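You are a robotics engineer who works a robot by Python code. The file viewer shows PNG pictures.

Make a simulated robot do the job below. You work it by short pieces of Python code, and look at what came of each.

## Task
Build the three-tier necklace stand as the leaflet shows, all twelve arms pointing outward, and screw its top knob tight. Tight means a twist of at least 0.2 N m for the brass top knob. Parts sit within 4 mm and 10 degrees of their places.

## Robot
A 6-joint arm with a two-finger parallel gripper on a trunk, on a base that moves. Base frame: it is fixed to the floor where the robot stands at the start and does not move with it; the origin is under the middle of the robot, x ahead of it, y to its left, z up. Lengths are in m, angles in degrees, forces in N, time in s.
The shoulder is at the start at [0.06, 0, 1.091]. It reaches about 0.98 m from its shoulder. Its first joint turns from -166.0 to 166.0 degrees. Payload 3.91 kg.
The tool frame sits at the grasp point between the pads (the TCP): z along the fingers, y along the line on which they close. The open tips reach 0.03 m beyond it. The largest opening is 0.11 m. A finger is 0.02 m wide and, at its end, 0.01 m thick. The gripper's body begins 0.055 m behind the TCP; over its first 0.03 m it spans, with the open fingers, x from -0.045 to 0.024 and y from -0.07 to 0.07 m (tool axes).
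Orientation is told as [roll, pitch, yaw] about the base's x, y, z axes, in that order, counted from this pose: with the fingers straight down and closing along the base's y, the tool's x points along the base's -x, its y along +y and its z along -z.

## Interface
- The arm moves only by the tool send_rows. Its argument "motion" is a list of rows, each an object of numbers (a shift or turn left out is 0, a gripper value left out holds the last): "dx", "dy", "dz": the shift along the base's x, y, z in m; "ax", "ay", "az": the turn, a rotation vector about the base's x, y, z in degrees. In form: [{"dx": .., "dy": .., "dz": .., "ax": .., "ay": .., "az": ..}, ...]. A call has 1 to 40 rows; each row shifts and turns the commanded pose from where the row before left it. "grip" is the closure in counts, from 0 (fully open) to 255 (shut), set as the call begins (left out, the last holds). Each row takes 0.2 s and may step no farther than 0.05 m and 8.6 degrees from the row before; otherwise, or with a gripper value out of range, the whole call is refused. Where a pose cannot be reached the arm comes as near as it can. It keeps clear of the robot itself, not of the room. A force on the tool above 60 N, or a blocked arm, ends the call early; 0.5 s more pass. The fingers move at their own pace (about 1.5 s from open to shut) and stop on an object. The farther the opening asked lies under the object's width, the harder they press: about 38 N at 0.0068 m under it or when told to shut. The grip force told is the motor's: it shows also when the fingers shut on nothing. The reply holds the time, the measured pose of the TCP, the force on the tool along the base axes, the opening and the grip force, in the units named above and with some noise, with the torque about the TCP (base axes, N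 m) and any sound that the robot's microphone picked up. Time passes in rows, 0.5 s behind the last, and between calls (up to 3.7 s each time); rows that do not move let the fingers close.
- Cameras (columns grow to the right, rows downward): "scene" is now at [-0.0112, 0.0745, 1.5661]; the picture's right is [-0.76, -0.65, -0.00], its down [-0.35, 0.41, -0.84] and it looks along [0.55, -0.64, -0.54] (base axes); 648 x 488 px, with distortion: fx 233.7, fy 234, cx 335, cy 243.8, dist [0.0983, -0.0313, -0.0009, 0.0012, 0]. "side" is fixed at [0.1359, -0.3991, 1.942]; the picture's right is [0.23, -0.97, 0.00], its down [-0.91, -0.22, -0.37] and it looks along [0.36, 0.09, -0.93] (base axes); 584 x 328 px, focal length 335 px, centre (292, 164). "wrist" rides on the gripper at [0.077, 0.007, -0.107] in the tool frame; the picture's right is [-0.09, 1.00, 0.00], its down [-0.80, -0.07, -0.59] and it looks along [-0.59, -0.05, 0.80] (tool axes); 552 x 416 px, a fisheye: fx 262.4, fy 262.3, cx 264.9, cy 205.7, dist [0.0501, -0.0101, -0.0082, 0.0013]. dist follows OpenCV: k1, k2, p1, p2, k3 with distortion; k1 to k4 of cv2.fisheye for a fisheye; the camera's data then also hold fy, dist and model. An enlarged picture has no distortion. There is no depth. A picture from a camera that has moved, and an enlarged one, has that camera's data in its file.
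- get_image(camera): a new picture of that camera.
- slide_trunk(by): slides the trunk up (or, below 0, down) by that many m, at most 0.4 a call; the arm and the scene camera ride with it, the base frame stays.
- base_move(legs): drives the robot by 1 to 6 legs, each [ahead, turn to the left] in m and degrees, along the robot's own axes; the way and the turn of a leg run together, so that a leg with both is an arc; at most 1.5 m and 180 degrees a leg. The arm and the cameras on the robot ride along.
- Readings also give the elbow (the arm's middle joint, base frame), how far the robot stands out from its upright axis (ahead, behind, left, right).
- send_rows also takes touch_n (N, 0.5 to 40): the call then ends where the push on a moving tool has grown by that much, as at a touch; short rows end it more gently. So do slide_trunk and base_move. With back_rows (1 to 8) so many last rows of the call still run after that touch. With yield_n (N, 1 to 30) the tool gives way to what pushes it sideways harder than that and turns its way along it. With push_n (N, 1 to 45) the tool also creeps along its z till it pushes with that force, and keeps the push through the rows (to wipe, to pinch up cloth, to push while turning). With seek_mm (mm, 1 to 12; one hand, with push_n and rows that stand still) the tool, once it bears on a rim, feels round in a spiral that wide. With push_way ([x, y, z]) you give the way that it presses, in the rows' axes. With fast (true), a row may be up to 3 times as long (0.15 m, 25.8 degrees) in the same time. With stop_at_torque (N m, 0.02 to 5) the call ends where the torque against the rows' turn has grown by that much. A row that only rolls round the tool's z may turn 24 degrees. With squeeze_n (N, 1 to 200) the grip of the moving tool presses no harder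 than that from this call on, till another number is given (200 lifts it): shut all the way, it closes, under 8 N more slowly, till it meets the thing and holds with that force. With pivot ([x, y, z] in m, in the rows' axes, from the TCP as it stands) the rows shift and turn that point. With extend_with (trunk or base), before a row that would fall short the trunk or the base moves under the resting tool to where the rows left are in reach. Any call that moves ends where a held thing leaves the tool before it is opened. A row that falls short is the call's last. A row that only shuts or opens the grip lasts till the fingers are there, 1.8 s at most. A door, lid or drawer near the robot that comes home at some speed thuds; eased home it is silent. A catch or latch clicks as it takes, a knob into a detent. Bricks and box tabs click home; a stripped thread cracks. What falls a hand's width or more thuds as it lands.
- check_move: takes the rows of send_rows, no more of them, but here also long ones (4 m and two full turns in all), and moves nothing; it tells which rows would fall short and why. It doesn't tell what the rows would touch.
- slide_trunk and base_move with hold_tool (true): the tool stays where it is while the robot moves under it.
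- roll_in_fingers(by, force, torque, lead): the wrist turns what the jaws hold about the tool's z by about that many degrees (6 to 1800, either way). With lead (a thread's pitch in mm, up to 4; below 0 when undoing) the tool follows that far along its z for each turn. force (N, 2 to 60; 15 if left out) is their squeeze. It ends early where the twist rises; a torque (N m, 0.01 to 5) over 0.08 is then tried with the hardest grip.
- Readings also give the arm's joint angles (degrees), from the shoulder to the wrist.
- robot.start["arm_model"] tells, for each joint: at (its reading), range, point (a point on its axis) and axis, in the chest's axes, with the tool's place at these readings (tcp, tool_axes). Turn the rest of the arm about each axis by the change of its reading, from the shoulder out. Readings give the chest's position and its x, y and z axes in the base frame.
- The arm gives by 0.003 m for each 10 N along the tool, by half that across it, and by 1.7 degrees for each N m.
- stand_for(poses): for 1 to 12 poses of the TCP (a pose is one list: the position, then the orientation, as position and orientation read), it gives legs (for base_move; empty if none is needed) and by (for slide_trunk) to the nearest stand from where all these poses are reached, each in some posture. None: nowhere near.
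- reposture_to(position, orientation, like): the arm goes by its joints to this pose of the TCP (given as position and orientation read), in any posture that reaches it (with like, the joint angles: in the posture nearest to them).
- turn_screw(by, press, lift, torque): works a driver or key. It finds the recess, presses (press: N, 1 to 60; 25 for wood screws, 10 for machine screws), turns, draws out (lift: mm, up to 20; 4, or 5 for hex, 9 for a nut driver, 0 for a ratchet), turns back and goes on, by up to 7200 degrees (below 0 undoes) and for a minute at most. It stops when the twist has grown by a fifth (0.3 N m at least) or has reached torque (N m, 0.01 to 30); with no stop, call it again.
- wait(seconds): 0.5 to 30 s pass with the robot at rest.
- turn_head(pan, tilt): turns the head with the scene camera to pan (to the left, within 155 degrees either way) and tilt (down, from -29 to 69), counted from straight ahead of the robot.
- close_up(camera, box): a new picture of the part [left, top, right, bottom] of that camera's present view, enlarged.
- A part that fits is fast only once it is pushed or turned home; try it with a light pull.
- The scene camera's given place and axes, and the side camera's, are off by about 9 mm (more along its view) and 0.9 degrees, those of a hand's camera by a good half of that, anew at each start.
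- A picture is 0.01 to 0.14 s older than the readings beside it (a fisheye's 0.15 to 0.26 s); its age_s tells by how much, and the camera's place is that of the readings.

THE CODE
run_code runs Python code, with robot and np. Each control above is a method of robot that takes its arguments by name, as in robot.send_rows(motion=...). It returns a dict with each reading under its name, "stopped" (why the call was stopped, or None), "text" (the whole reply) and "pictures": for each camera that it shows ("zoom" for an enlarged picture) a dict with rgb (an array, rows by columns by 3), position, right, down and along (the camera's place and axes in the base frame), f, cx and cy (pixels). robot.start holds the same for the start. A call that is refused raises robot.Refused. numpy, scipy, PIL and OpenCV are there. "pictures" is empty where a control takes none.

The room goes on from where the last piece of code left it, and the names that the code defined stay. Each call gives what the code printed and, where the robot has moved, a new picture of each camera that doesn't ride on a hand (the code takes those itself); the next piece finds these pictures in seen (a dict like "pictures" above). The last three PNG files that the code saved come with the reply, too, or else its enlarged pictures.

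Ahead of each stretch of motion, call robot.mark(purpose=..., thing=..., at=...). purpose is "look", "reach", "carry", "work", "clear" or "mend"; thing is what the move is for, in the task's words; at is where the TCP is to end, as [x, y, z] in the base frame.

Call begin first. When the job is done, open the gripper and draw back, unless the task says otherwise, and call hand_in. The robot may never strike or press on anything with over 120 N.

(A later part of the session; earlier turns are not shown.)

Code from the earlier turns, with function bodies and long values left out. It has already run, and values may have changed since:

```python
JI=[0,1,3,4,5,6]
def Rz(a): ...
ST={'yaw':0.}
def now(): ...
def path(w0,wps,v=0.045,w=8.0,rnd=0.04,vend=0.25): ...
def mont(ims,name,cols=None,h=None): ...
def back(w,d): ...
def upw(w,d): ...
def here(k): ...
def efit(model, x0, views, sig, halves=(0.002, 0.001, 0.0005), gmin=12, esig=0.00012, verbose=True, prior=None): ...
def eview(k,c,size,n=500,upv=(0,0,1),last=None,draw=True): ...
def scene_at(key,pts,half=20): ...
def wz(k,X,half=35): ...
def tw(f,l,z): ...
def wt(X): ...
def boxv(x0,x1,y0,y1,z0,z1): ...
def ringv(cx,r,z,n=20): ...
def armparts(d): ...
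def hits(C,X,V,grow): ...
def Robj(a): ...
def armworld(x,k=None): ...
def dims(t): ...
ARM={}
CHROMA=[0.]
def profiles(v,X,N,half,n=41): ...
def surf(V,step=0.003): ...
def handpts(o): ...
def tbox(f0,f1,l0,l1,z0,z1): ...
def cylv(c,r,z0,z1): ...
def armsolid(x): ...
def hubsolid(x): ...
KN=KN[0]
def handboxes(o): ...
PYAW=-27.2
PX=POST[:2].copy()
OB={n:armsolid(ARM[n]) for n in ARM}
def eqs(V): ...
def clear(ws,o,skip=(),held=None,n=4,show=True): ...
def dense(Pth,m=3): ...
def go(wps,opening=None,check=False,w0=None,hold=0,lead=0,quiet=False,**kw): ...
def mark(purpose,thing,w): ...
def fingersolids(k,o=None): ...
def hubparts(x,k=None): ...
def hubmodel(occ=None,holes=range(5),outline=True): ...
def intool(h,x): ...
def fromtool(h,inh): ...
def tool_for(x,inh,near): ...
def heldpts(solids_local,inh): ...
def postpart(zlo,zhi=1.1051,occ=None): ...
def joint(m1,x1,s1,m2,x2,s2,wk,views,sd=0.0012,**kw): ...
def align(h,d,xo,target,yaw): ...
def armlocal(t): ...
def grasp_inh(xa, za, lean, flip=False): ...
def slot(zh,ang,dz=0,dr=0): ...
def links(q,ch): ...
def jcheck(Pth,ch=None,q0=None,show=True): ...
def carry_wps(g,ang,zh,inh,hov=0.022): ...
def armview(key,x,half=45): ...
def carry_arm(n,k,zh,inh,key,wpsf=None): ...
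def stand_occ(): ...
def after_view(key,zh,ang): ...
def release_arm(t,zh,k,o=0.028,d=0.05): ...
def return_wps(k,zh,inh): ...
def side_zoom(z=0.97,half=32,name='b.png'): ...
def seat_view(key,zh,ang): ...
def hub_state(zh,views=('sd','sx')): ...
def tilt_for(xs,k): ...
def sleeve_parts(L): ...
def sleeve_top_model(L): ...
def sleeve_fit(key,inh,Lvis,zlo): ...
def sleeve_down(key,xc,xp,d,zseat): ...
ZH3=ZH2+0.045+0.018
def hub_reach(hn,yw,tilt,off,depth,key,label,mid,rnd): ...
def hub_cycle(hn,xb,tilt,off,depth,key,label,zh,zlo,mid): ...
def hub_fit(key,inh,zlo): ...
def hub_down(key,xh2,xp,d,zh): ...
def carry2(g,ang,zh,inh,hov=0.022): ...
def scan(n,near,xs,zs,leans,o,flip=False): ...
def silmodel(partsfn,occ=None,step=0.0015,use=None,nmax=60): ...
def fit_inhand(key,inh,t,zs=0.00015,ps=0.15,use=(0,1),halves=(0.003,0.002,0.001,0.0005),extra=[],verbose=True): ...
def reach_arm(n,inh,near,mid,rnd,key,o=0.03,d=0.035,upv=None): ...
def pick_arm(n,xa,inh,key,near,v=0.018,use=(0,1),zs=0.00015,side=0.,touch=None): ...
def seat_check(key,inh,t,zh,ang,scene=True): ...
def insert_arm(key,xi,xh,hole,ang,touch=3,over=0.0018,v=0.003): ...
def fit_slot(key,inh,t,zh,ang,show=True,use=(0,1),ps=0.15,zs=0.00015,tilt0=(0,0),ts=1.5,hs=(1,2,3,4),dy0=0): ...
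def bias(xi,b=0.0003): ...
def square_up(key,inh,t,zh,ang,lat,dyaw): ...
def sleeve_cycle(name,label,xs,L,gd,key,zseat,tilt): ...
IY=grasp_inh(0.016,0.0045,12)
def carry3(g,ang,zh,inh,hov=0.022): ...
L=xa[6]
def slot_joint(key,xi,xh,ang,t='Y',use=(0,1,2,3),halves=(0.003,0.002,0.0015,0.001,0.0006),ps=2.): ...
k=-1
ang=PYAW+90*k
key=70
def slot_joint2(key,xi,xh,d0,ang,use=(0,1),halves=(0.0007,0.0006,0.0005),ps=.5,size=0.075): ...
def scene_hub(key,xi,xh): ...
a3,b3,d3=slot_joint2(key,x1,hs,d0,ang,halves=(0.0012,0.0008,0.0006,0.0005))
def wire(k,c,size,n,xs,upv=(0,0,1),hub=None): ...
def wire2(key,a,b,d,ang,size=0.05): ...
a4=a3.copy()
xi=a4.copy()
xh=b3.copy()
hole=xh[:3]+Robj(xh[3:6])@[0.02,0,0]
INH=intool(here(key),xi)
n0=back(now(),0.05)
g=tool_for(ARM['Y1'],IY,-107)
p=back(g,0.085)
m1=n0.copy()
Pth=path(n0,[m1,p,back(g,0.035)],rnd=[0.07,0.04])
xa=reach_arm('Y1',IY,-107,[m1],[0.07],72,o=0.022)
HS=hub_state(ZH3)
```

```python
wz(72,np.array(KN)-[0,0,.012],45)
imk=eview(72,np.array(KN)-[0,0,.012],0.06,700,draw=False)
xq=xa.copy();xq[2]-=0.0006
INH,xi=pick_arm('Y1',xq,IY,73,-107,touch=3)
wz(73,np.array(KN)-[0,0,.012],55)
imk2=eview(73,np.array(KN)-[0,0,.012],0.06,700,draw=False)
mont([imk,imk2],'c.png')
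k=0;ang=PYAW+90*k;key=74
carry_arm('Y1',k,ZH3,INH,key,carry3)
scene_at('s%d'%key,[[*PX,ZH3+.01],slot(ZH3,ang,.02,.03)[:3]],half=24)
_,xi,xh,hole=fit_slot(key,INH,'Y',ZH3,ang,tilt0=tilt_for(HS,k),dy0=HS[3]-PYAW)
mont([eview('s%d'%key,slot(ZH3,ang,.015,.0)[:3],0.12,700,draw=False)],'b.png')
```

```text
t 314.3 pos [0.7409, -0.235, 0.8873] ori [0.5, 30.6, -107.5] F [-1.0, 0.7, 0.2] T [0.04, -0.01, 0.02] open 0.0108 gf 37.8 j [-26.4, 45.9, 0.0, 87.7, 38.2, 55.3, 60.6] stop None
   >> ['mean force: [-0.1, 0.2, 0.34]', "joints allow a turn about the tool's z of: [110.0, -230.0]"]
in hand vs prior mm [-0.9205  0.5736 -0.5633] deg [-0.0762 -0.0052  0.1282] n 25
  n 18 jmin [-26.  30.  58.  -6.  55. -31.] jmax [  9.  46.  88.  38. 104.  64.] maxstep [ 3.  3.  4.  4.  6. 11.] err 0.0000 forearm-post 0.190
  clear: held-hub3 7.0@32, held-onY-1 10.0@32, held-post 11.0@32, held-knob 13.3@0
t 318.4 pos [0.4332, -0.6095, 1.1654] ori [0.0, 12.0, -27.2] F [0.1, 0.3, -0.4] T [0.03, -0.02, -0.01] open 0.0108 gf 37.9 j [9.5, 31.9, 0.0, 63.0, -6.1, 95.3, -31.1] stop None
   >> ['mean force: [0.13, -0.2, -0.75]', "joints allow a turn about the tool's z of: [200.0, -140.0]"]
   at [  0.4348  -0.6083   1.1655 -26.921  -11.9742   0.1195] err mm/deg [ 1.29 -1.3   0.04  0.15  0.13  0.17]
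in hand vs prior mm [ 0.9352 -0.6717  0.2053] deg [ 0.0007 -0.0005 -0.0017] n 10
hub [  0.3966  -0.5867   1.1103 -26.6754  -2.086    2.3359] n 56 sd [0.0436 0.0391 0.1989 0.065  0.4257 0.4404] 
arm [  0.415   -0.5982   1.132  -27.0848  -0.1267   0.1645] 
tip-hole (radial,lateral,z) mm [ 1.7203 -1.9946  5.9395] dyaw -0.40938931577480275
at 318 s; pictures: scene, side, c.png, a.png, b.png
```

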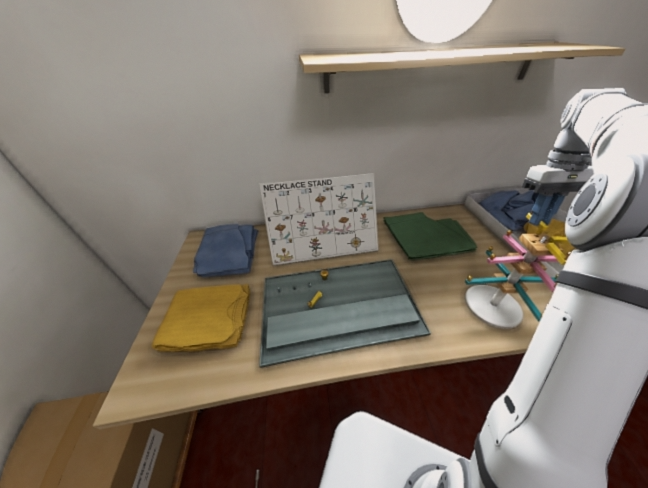

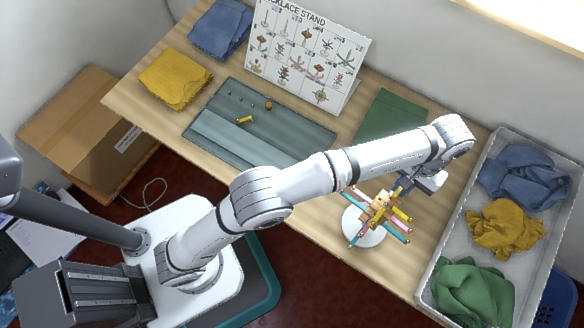

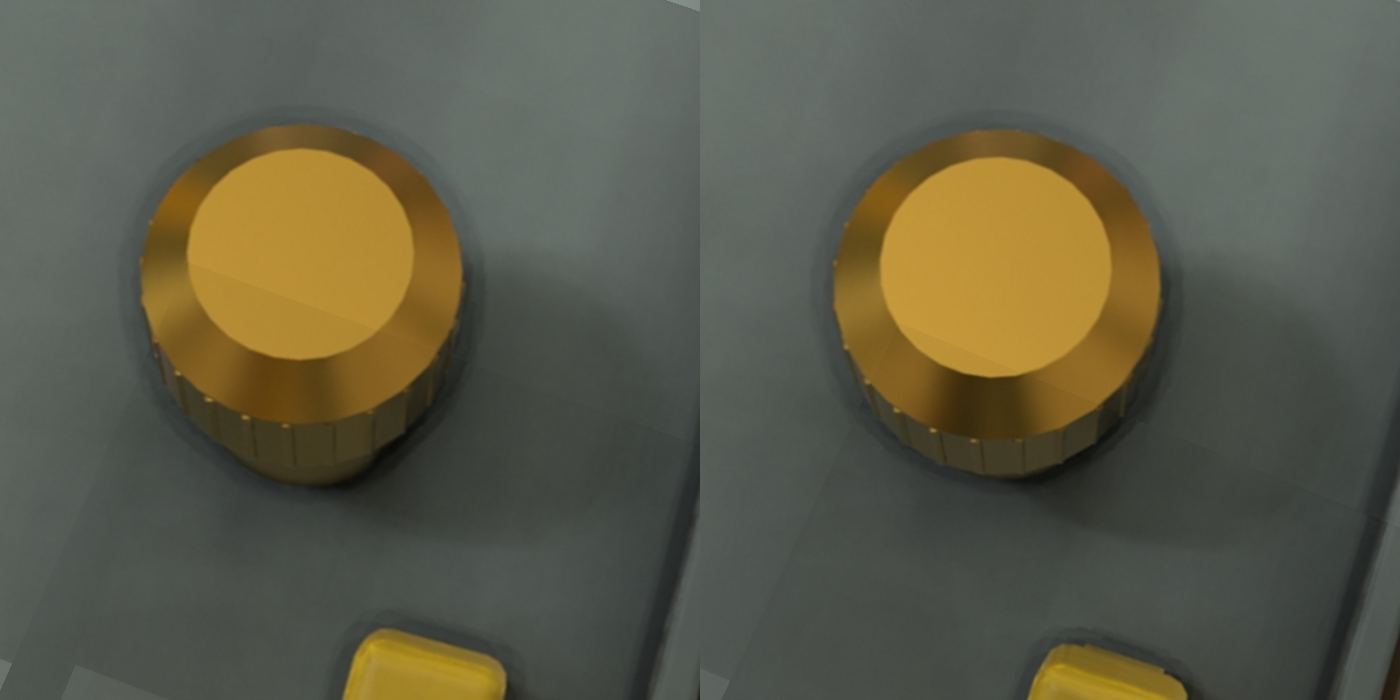

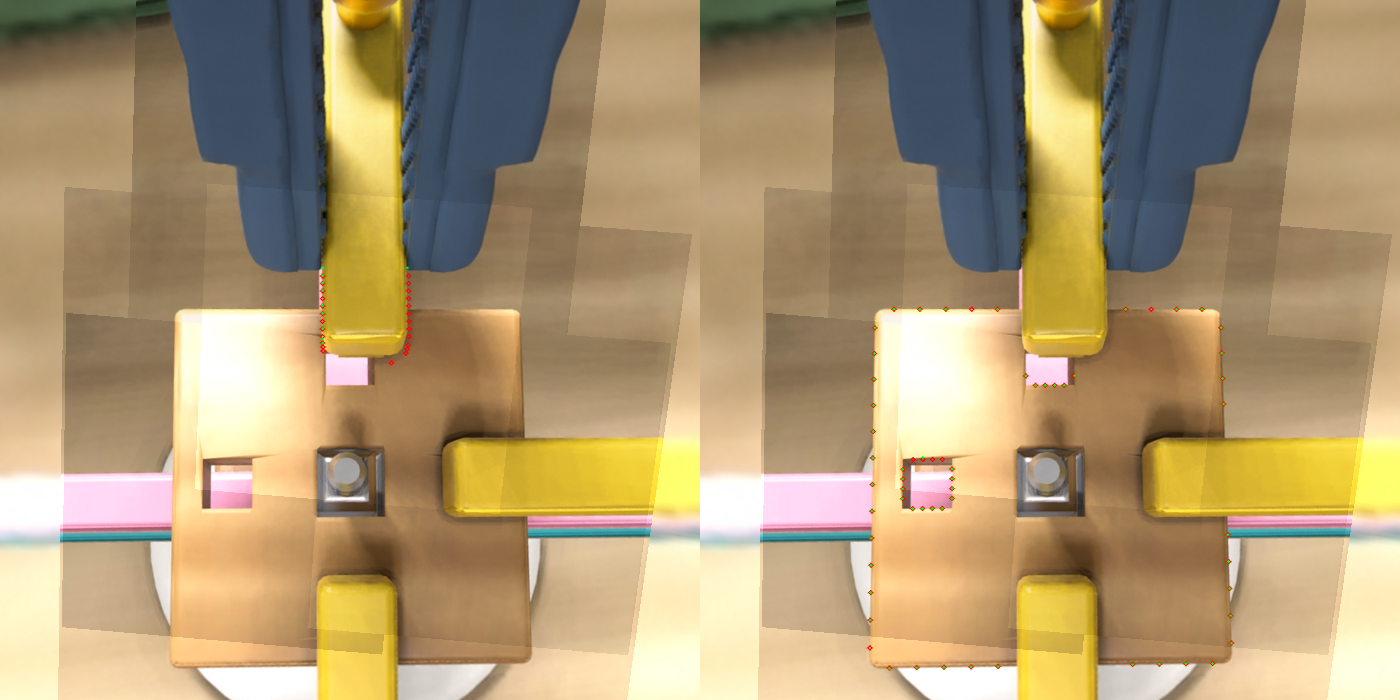

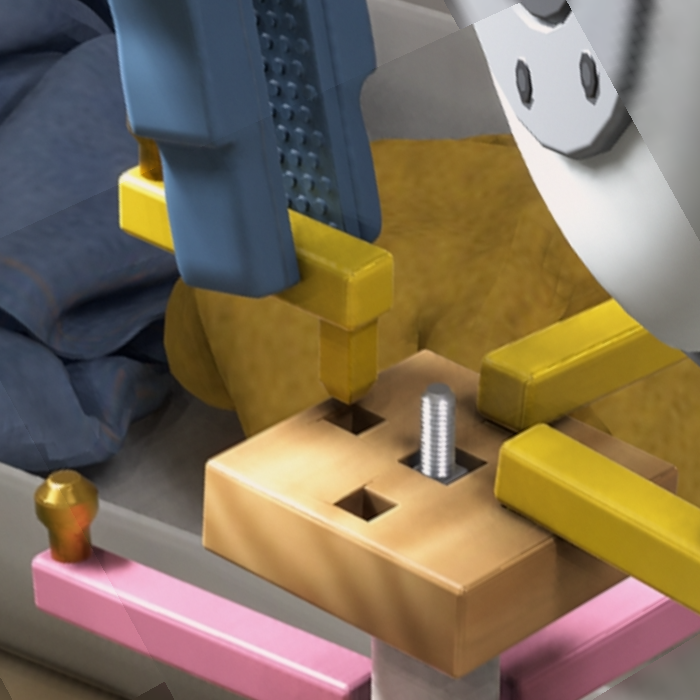

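```python
x0=np.r_[fromtool(here(key),INH),dims('Y')];print('prior tip-hole',Rz(ang).T@(x0[:3]-hole)*1e3)
def scene_hub(key,xi,xh):
    CHROMA[0]=0.8;occ=armsolid(xi)+fingersolids(key)+[V.mean(0)+(V-V.mean(0))*1.15 for V in stand_occ()]
    x0=xh.copy();x0[:3]=HS[:3]
    return efit(hubmodel(lambda k:occ,holes=(1,2,3,4)),x0,['s%d'%key],[.001]*3+[.3,.5,.5]+[.00005,.00005,.00001,.00005,.0001],halves=(0.003,0.002,0.001,0.0006),verbose=False)
hs=scene_hub(key,x0,xh);d0=xh[:3]-hs[:3];x1=x0.copy();x1[:3]-=d0;print(hs[:6],d0)
a3,b3,d3=slot_joint2(key,x1,hs,d0,ang,halves=(0.0012,0.0008,0.0006,0.0005))
wire2(key,a3,b3,d3,ang)
```

```text
prior tip-hole [ 2.6417 -1.3618 20.9476]
[  0.3963  -0.5888   1.1101 -26.4407  -2.1111   2.2114] [0.0003 0.0021 0.0002]
arm [  0.4166  -0.6015   1.1296 -27.2465  -0.3559   0.0438] 
hub [  0.3965  -0.5893   1.1098 -26.6541  -1.8943   2.2368] d [0.1438 2.5879 0.5638] 
tip-hole [ 3.6582 -1.8597  4.2   ] [np.int64(90), np.int64(76)]
at 318 s; pictures: b.png
```

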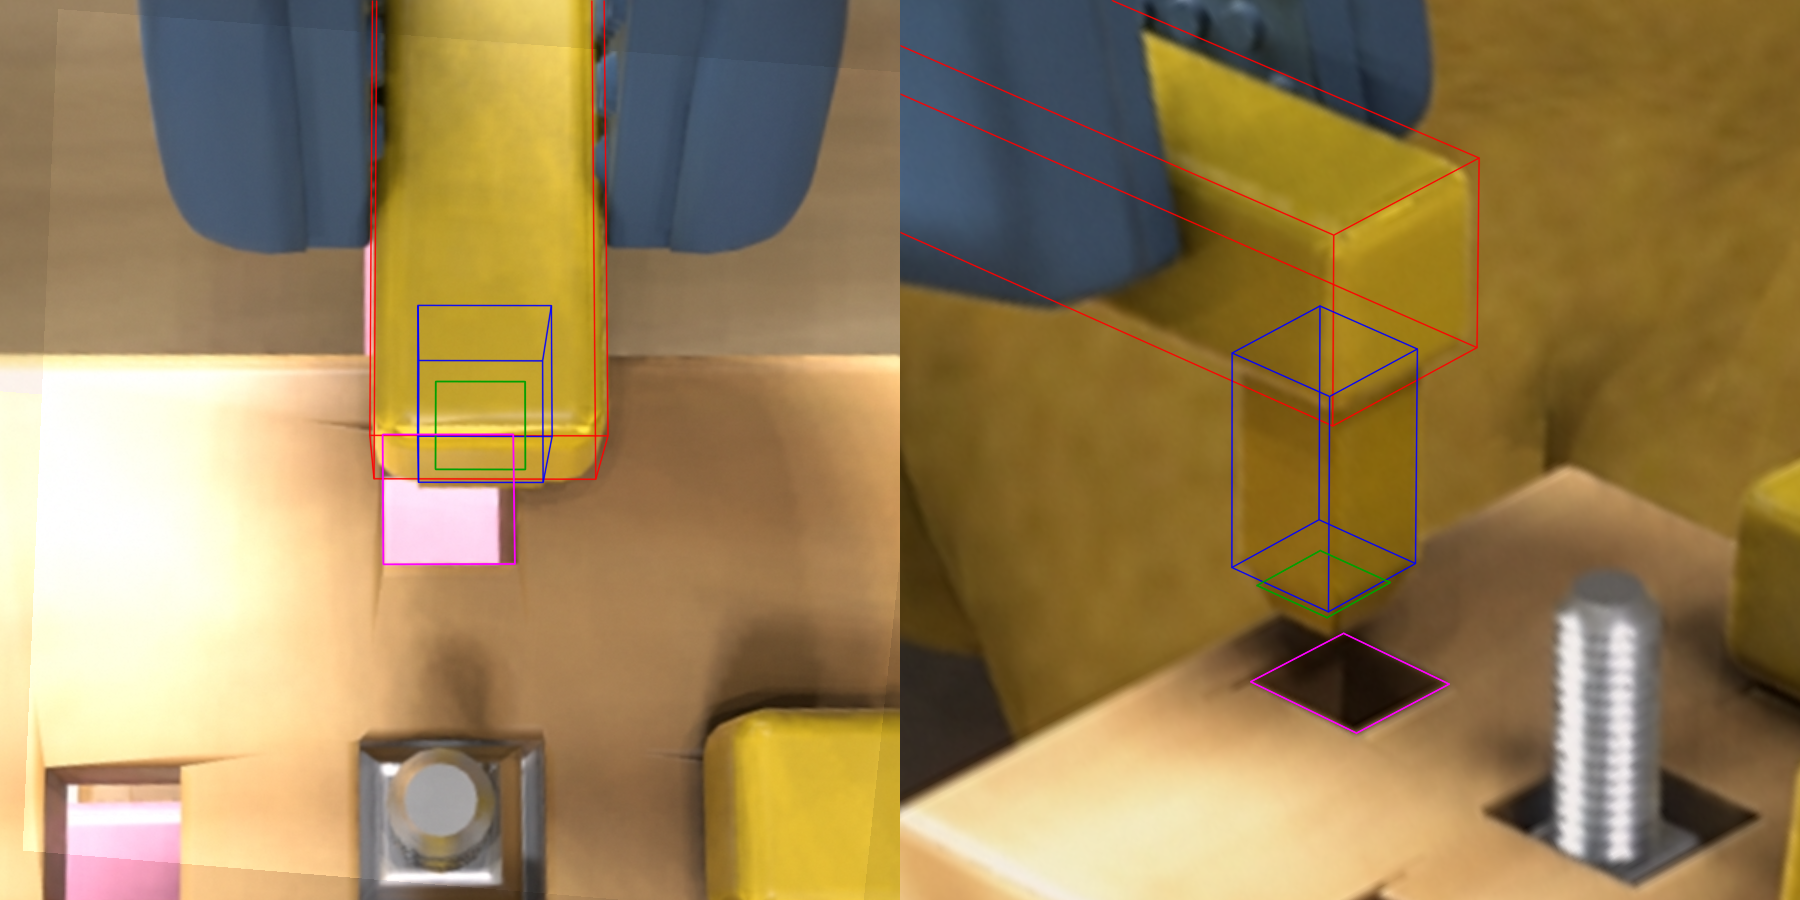

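```python
xi=a3.copy();xi[:3]+=d3+Rz(ang)@[-0.0003,0,0];xh=b3.copy();xh[:3]+=d3;INH=intool(here(key),xi);xi[3]=ang;xi[4:6]=0;xh[3]=ang+0.2
hole=xh[:3]+Robj(xh[3:6])@[0.02,0,0]
r=insert_arm(key,xi,xh,hole,ang)
seat_view(75,ZH3,ang)
```

```text
square-up shift mm [0.1665 0.012 ]
t 320.4 pos [0.4321, -0.6046, 1.1536] ori [0.1, 12.0, -27.2] F [0.4, -1.3, -0.6] T [0.0, -0.06, -0.02] open 0.0108 gf 38.0 j [9.5, 31.1, 0.0, 65.9, -6.1, 93.1, -30.9] stop stopped in row 8: the force on the tool changed by as much as was asked; the commanded pose now lies on the row's line, as far along as the tool got
   >> ["joints allow a turn about the tool's z of: [200.0, -140.0]", "stopped in row 8: the force on the tool changed by as much as was asked; the commanded pose now lies on the row's line, as far along as the tool got"]
   at [  0.4303  -0.6044   1.1541 -26.9664 -12.0036   0.1194] err mm/deg [-2.78  0.73 10.23 -0.05 -0.03 -0.  ]
went down mm 11.427107201479325 needed 19.860849169625716
at 320 s; pictures: scene, side, a.png
```

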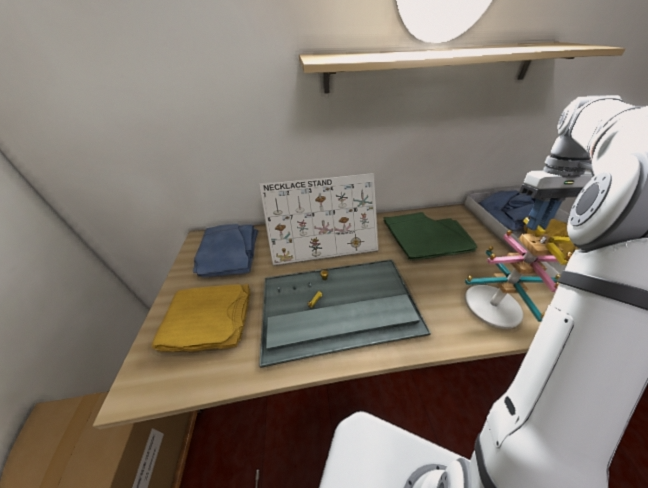

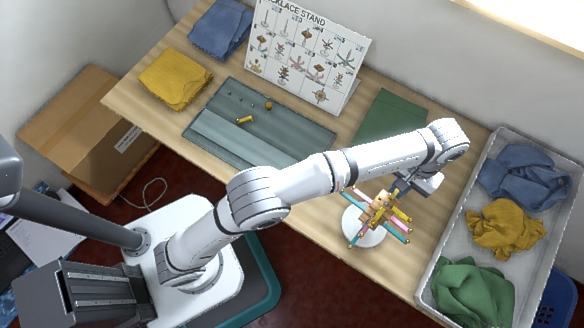

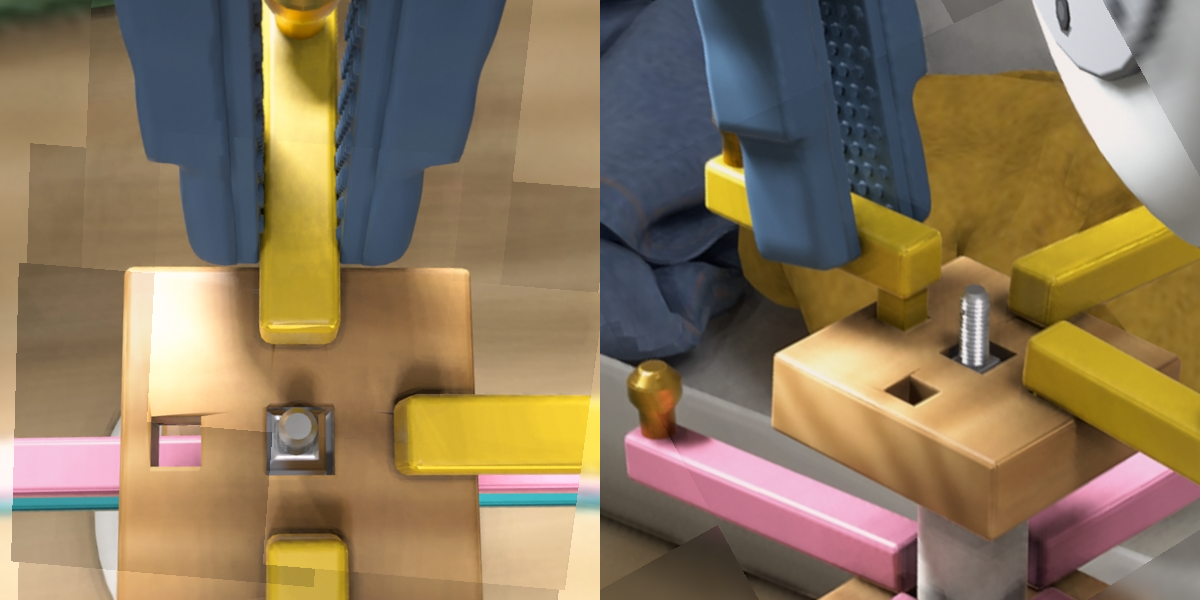

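```python
xh_=seat_check(75,INH,'Y',ZH3,ang)
x0=np.r_[fromtool(here(75),INH),dims('Y')];hs=scene_hub(75,x0,xh_);print(hs[:6],x0[:6])
print('scene hub vs axis (radial, lateral)',Rz(ang).T@(hs[:3]-np.r_[PX,ZH3])*1e3, 'before',Rz(ang).T@(b3[:3]-np.r_[PX,ZH3])*1e3)
d0=xh_[:3]-hs[:3];x1=x0.copy();x1[:3]-=d0;wire2(75,x1,hs,d0,ang)
```

```text
hub [  0.3939  -0.5862   1.1101 -26.6692  -1.9693   2.2317] arm in hub mm [20.3165  0.6228  7.957 ]
[  0.3966  -0.5886   1.1099 -26.6619  -1.8898   1.9764] [  0.412   -0.5949   1.1188 -27.2919  -0.3265   0.0435]
scene hub vs axis (radial, lateral) [ 0.0395 -1.039  -0.0732] before [ 0.239  -1.6916 -0.216 ]
at 320 s; pictures: b.png
```

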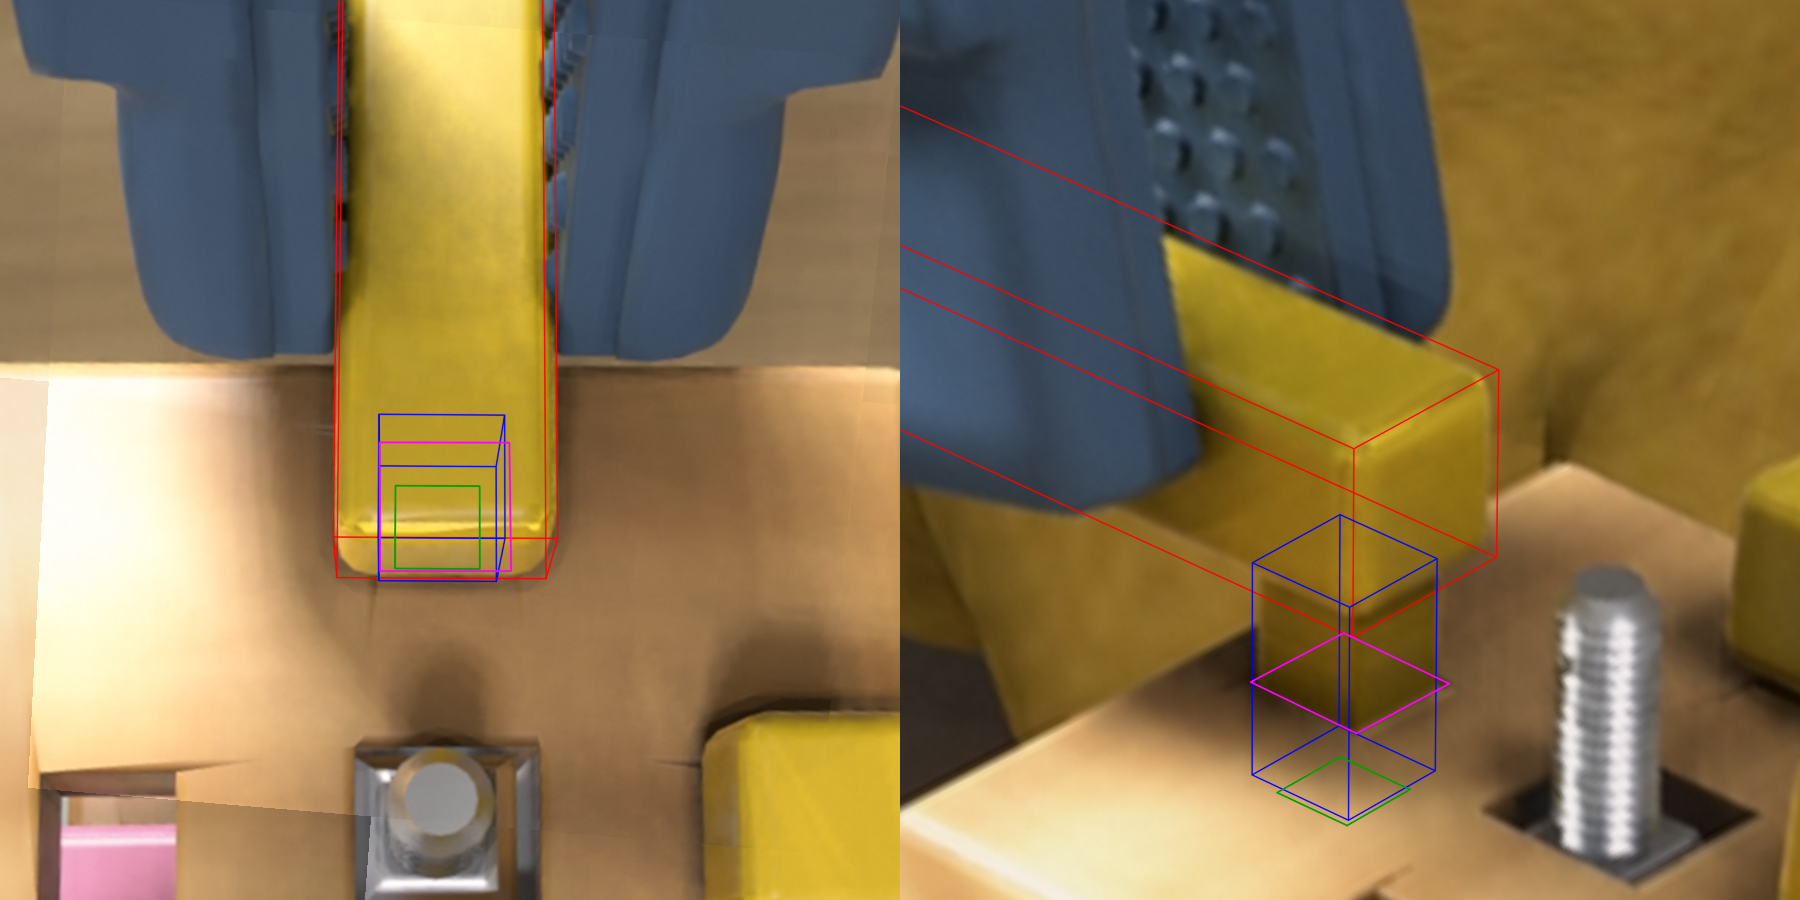

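```python
h=here(75);w=upw(h,-0.0103);mark('carry','yellow arm',w)
r=go([w],w0=h,v=0.003,vend=0.4,touch_n=4,hold=2);print((h[2]-now()[2])*1e3)
seat_view(76,ZH3,ang);xh_=seat_check(76,INH,'Y',ZH3,ang)
```

```text
t 322.2 pos [0.4318, -0.6048, 1.1446] ori [0.0, 12.0, -27.2] F [2.7, -1.0, 2.5] T [0.0, 0.0, 0.03] open 0.0108 gf 38.4 j [9.5, 31.2, 0.0, 67.2, -6.1, 91.8, -30.7] stop None
   >> ['mean force: [2.64, -0.76, 2.86]', "joints allow a turn about the tool's z of: [200.0, -140.0]"]
   at [  0.4314  -0.6048   1.1454 -27.07   -12.0023   0.0198] err mm/deg [ 1.07 -0.45  1.61 -0.1   0.   -0.1 ]
8.686726318359428
hub [  0.3953  -0.5866   1.1103 -26.8222   0.2315   0.4616] arm in hub mm [19.8058  0.1745 -0.1867]
at 322 s; pictures: scene, side, a.png
```

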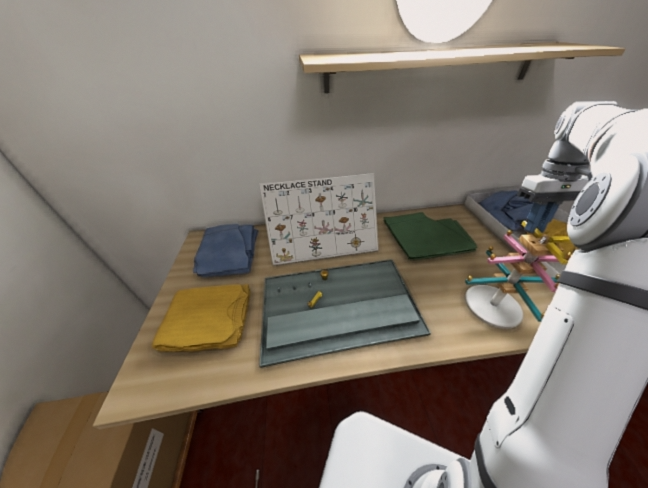

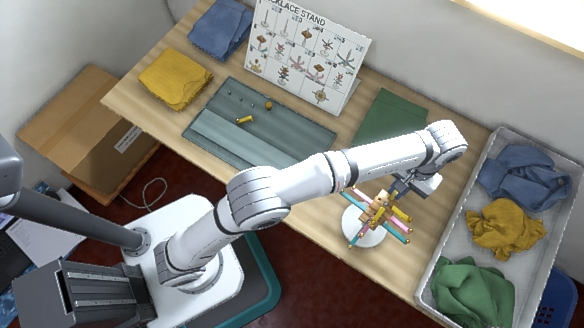

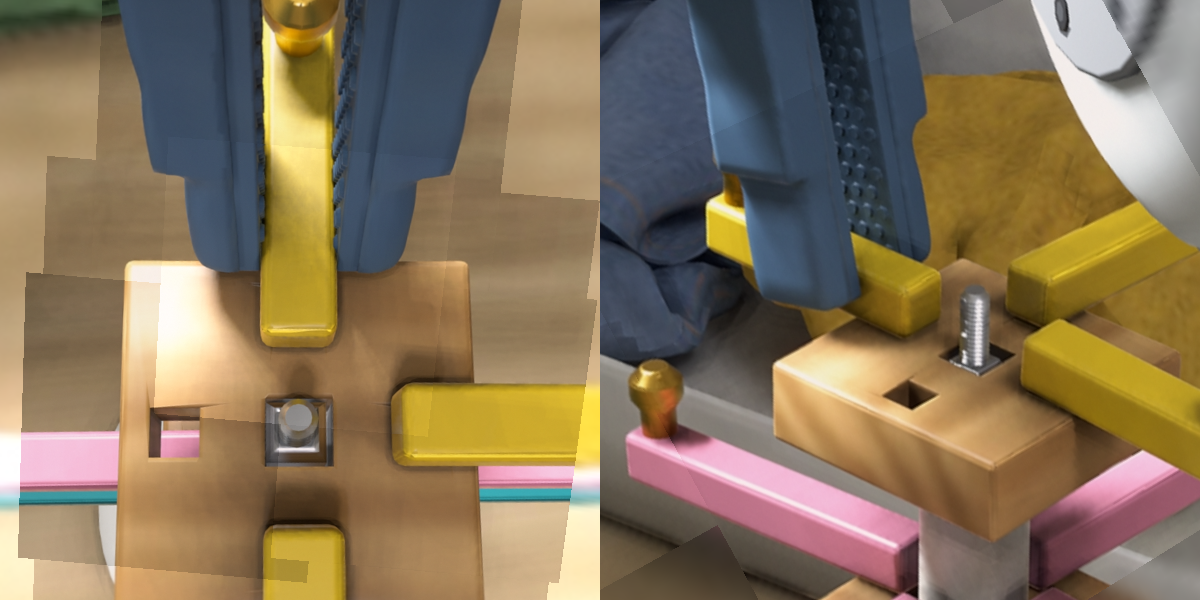

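```python
release_arm('Y',ZH3,k,o=0.022,d=0.05)
n0=now();g=tool_for(ARM['Y2'],IY,115);p=back(g,0.085)
m1=n0.copy();m1[:3]=[0.53,-0.47,1.18];m1[3:]=n0[3:]+(g[3:]-n0[3:])*0.28
m2=p.copy();m2[:3]=[0.63,-0.17,1.05];m2[3:]=n0[3:]+(g[3:]-n0[3:])*0.85
Pth=path(n0,[m1,m2,p,back(g,0.035)],rnd=[0.07,0.08,0.04]);Q=jcheck(Pth,q0=np.array(ST['r']['joint angles'])[JI]);clear(dense(Pth,2),0.022);print(n0,p)
xa=reach_arm('Y2',IY,115,[m1,m2],[0.07,0.08],77,o=0.024)
side_zoom(ZH3,25);HS=hub_state(ZH3)
```

```text
n 23 jmin [-65.  16.  57. -49.  42. -70.] jmax [  9.  33. 113.  -6. 100. -31.] maxstep [4. 3. 4. 3. 4. 4.] err 0.0000 forearm-post 0.212
  clear: f+-Y2 9.6@46, f--Y2 9.6@46, f--onY0 19.7@5, f+-onY0 22.2@2
[  0.4403  -0.6087   1.1924 -26.914  -11.9854   0.035 ] [  0.6497  -0.055    0.9581 114.5529 -30.5502  -0.0594]
  n 23 jmin [-65.  16.  57. -49.  42. -70.] jmax [  9.  33. 113.  -6. 100. -31.] maxstep [4. 3. 4. 3. 4. 4.] err 0.0000 forearm-post 0.212
  clear: f+-Y2 10.3@46, f--Y2 10.3@46, f--onY0 19.7@5, f+-onY0 22.2@2
  clear: f--Y2 6.0@4, f+-Y2 6.0@3, f+-floor 9.2@4, f--floor 9.2@4
t 329.5 pos [0.6586, -0.0783, 0.9162] ori [0.0, 30.3, 114.4] F [-0.4, -0.6, 0.3] T [-0.01, 0.01, 0.02] open 0.0237 gf 0.1 j [-63.1, 30.2, 0.0, 113.2, -48.1, 41.9, -61.8] stop None
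   >> ['mean force: [0.04, -0.16, -0.43]', "joints allow a turn about the tool's z of: [230.0, -110.0]"]
   at [  0.6595  -0.0788   0.916  114.6013 -30.3453   0.1518] err mm/deg [-0.78 -0.71  0.91  0.05  0.2   0.21]
found [-2.3029 -0.6526  1.8725  0.0946 -0.0287 -0.0372] n 47 sd [0.0474 0.0544 0.4092]
hub state [  0.397   -0.5879   1.11   -26.8203   0.1175  -0.0554]
at 330 s; pictures: scene, side, a.png, b.png
```

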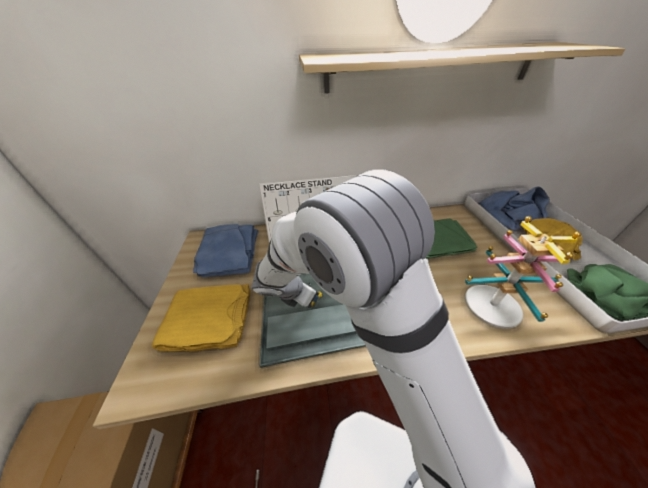

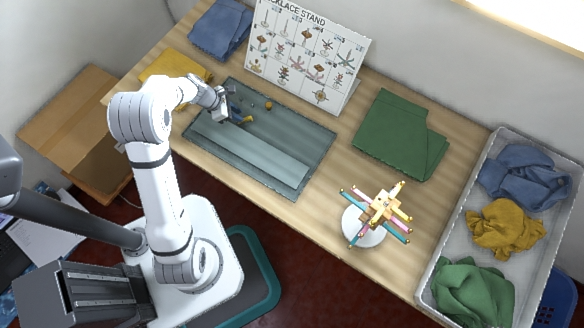

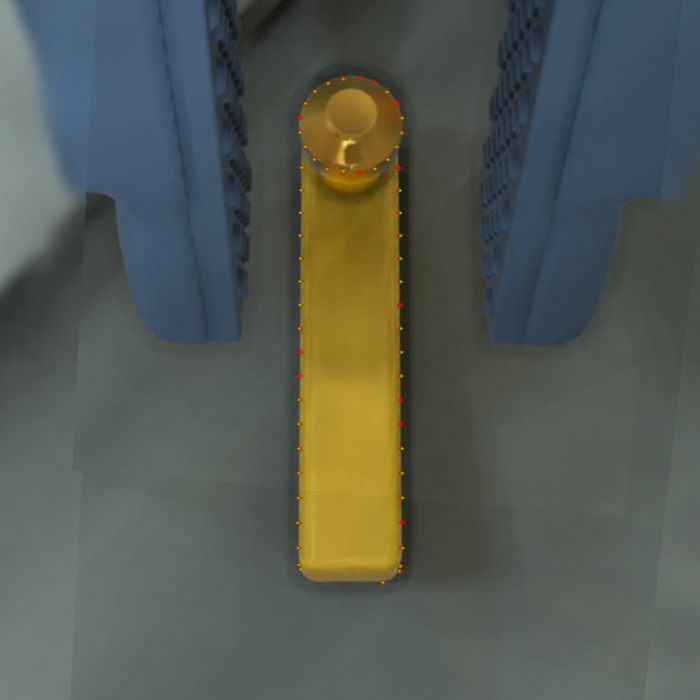

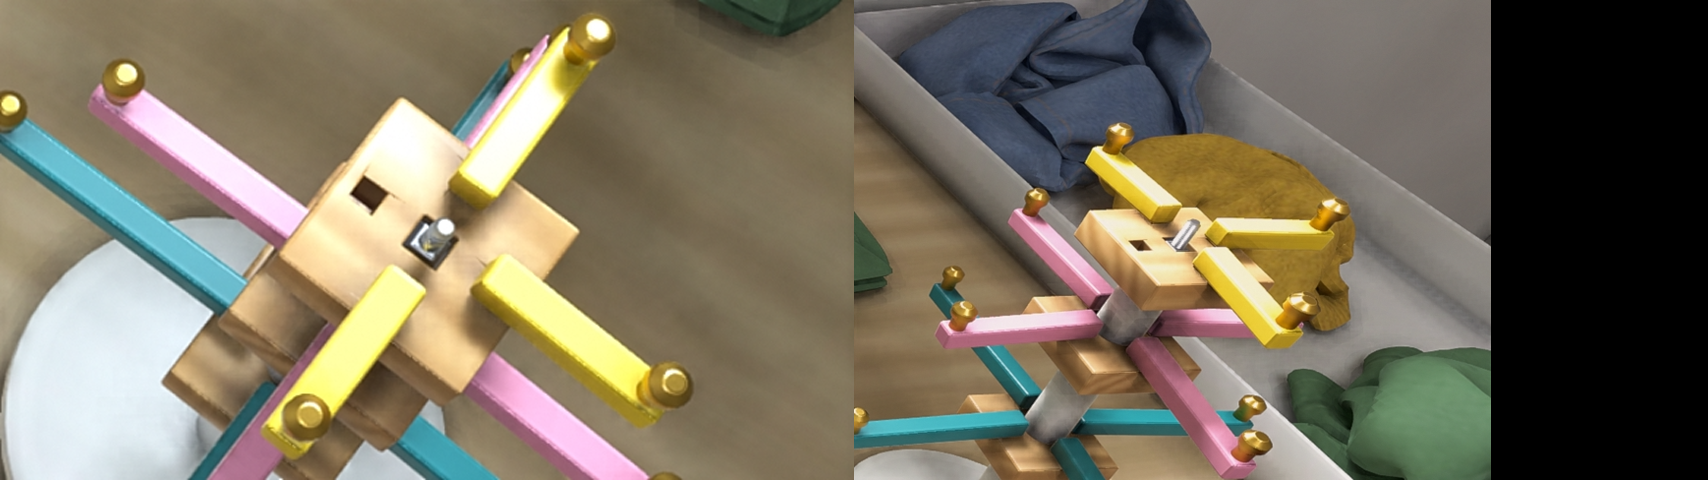

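```python
xq=xa.copy();xq[2]-=0.0005
INH,xi=pick_arm('Y2',xq,IY,78,115)
k=1;ang=PYAW+90*k;key=79
carry_arm('Y2',k,ZH3,INH,key,carry3)
scene_at('s%d'%key,[[*PX,ZH3+.01],slot(ZH3,ang,.02,.03)[:3]],half=24)
_,xi,xh,hole=fit_slot(key,INH,'Y',ZH3,ang,tilt0=tilt_for(HS,k),dy0=HS[3]-PYAW)
x0=np.r_[fromtool(here(key),INH),dims('Y')];print('prior tip-hole',Rz(ang).T@(x0[:3]-hole)*1e3)
hs=scene_hub(key,x0,xh);d0=xh[:3]-hs[:3];x1=x0.copy();x1[:3]-=d0;print(hs[:6],d0)
a3,b3,d3=slot_joint2(key,x1,hs,d0,ang,halves=(0.0012,0.0008,0.0006,0.0005))
wire2(key,a3,b3,d3,ang)
```

```text
t 331.7 pos [0.6652, -0.0961, 0.887] ori [-0.4, 30.7, 114.1] F [-0.2, -0.8, -0.2] T [-0.03, -0.02, -0.01] open 0.0109 gf 38.4 j [-61.1, 33.7, 0.0, 113.5, -53.1, 38.6, -57.7] stop None
   >> ['mean force: [0.09, -0.21, 0.0]', "joints allow a turn about the tool's z of: [230.0, -110.0]"]
in hand vs prior mm [-0.7222 -0.1074 -0.4899] deg [ 0.0076 -0.0018 -0.0007] n 21
  n 18 jmin [ -61.    4.   87.  -53.   39. -114.] jmax [  6.  34. 116. -11.  75. -58.] maxstep [6. 4. 5. 4. 4. 5.] err 0.0000 forearm-post 0.195
  clear: held-hub3 7.0@32, held-onY-2 10.0@32, held-onY0 10.0@32, held-post 11.0@32
t 335.8 pos [0.416, -0.5526, 1.1637] ori [-0.3, 12.2, 63.1] F [-0.2, -0.5, 0.0] T [0.01, 0.0, 0.0] open 0.0109 gf 38.5 j [6.1, 13.8, 0.0, 90.4, -11.3, 70.2, -114.5] stop None
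   >> ['mean force: [-0.29, -0.5, -0.29]', "joints allow a turn about the tool's z of: [280.0, -50.0]"]
   at [  0.4171  -0.5515   1.1642  63.1625 -12.2327  -0.1089] err mm/deg [ 1.21 -0.89 -1.26  0.36 -0.02 -0.12]
in hand vs prior mm [-0.1732  0.0888 -0.0017] deg [0.0038 0.0018 0.0114] n 21
hub [ 0.3965 -0.5856  1.1092 63.3065  0.0687 -0.2475] n 31 sd [0.0602 0.0587 0.2268 0.0758 0.4743 0.5844] 
arm [ 0.4076 -0.5707  1.1307 63.1764  0.019  -0.1198] 
tip-hole (radial,lateral,z) mm [-1.7055 -3.212   6.5813] dyaw -0.1300552137055604
prior tip-hole [-1.8697 -3.2705 21.6165]
[ 0.397  -0.5882  1.1096 63.351  -0.1888 -0.0815] [-0.0004  0.0026 -0.0005]
arm [ 0.4081 -0.5734  1.1298 63.1132 -0.7748  0.1125] 
hub [ 0.397  -0.5885  1.1094 63.3098 -0.2345  0.0205] d [-0.5119  2.9337 -0.1186] 
tip-hole [-1.2847 -3.0695  5.3284] [np.int64(73), np.int64(64)]
at 336 s; pictures: scene, side, a.png, b.png
```

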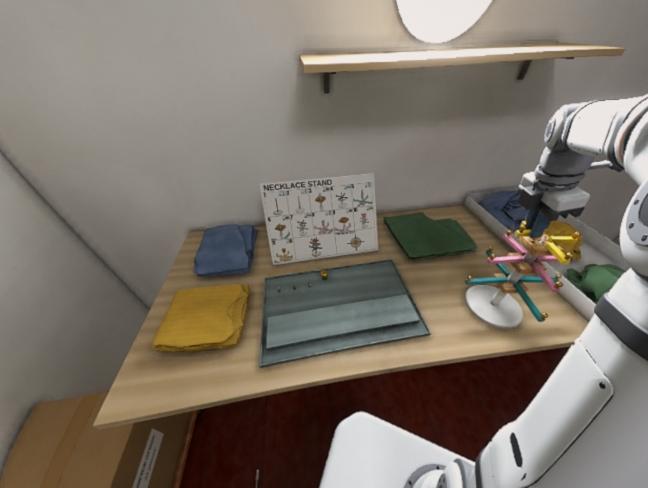

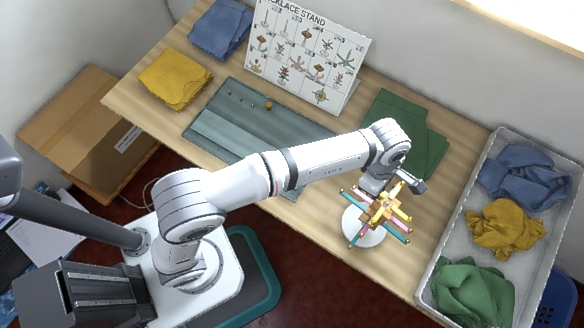

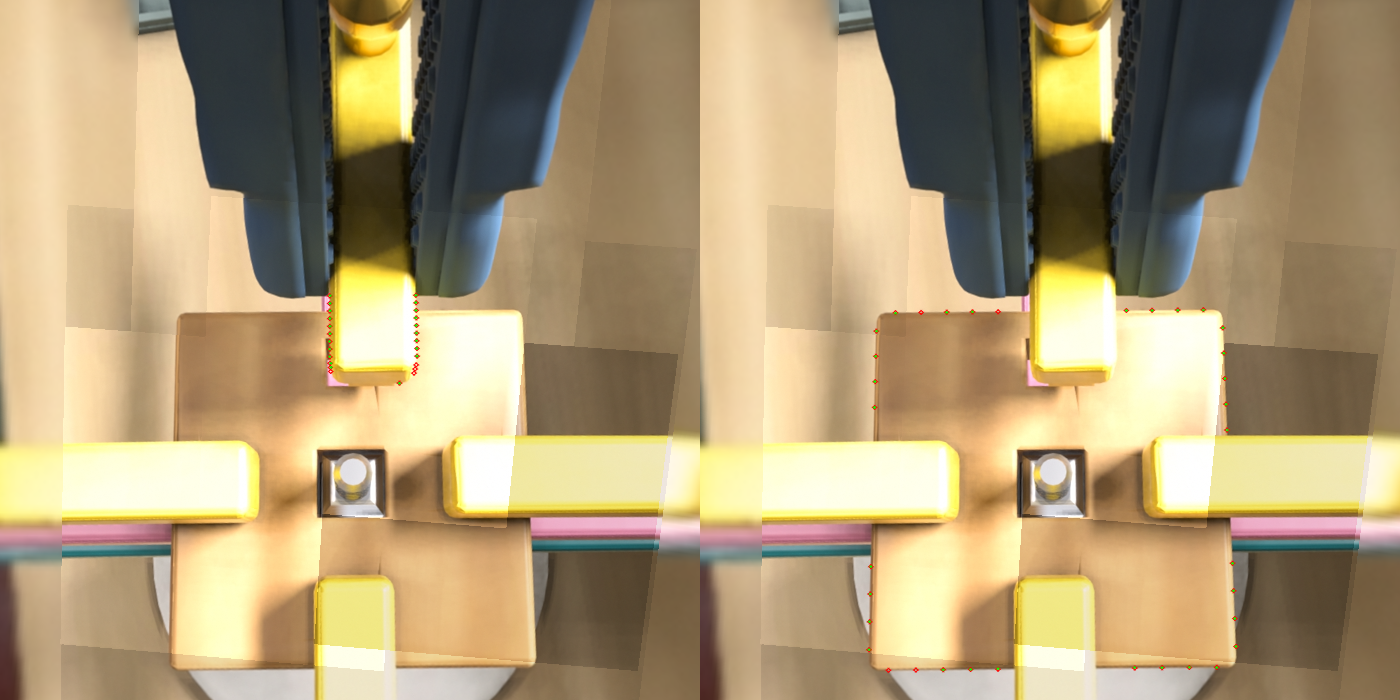

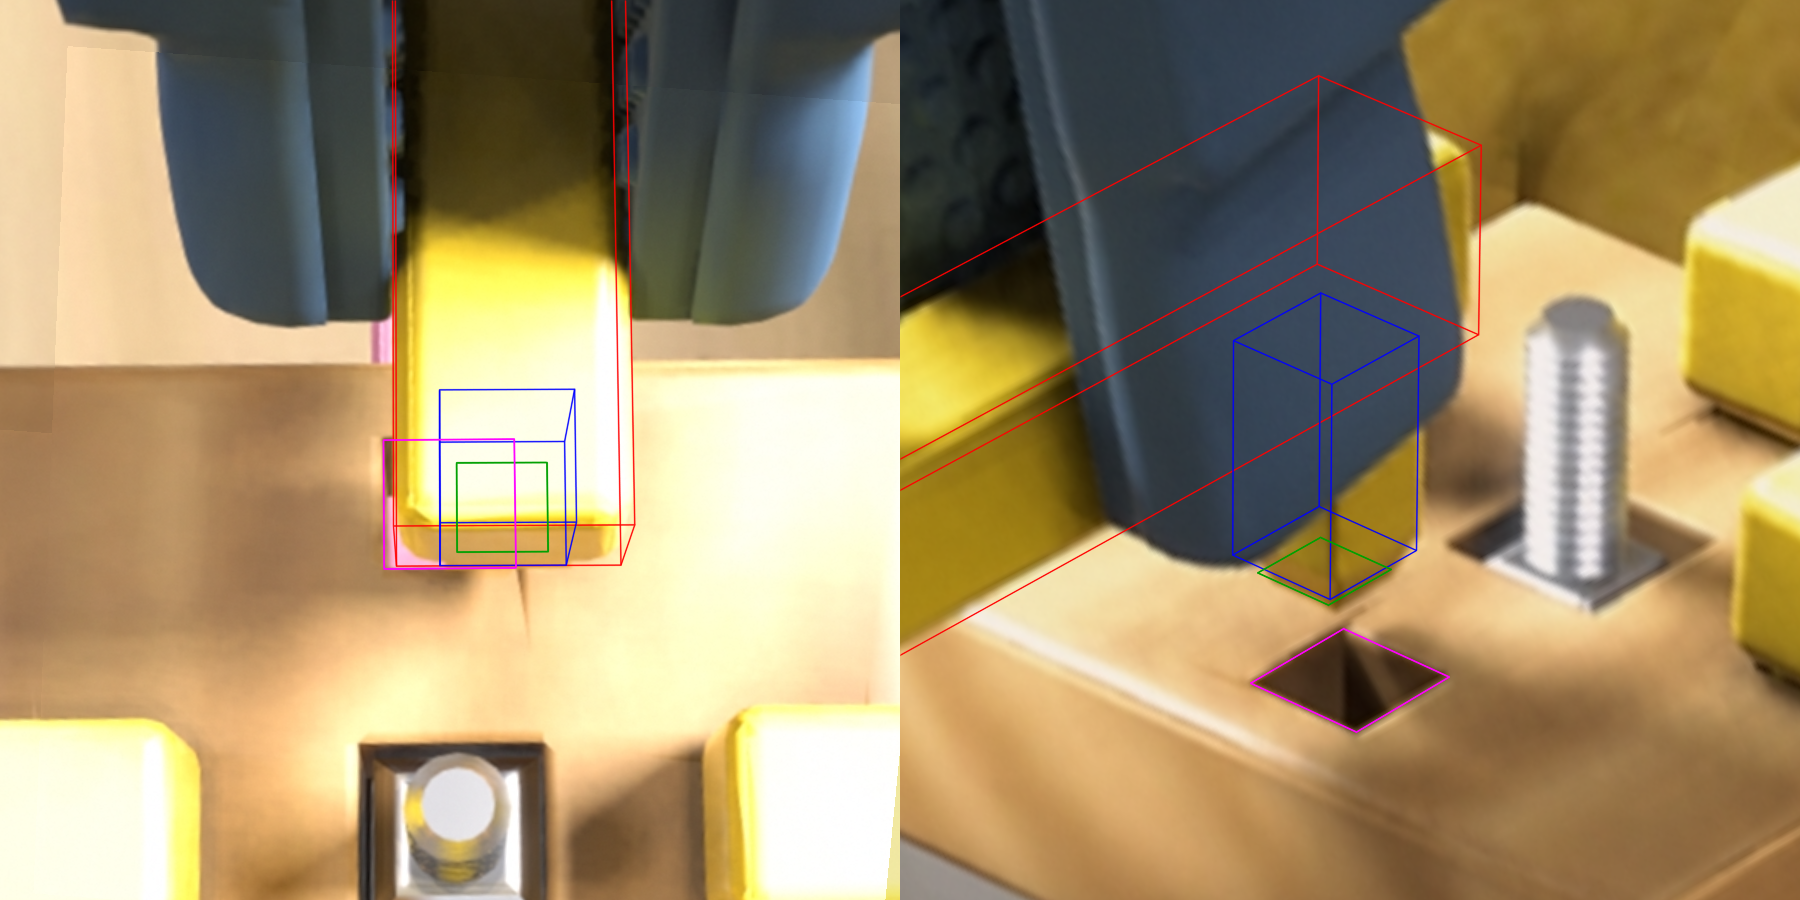

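```python
xh=b3.copy();xh[:3]+=d3;hole=xh[:3]+Robj(xh[3:6])@[0.02,0,0]
xi=a3.copy();xi[:3]=hole+Rz(ang)@[-0.0016,-0.0031,0.021];xi[4]=-0.2;INH=intool(here(key),xi)
xi[:3]=hole+Rz(ang)@[-0.0015,-0.0027,0.021];xi[3]=ang;xi[4:6]=0;xh[3]=ang+0.2
r=insert_arm(key,xi,xh,hole,ang,touch=3.5)
seat_view(80,ZH3,ang);xh_=seat_check(80,INH,'Y',ZH3,ang)
```

```text
square-up shift mm [ 0.1649 -0.0653]
t 338.6 pos [0.4141, -0.5484, 1.1432] ori [-0.2, 12.3, 63.0] F [-0.5, 0.7, 2.5] T [-0.06, 0.05, 0.02] open 0.0109 gf 37.6 j [5.9, 13.8, 0.0, 93.8, -11.7, 66.9, -113.6] stop None
   >> ['mean force: [0.31, -0.06, 2.14]', "joints allow a turn about the tool's z of: [280.0, -50.0]"]
   at [  0.4153  -0.5478   1.1437  63.1378 -12.3462  -0.1661] err mm/deg [-0.25  1.2   2.39 -0.02 -0.11 -0.06]
went down mm 20.49618031002476 needed 21.08184239438482
hub [ 0.3969 -0.585   1.1102 62.5683  1.6624 -0.2532] arm in hub mm [20.3854  0.4555  0.2827]
at 339 s; pictures: scene, side, a.png
```

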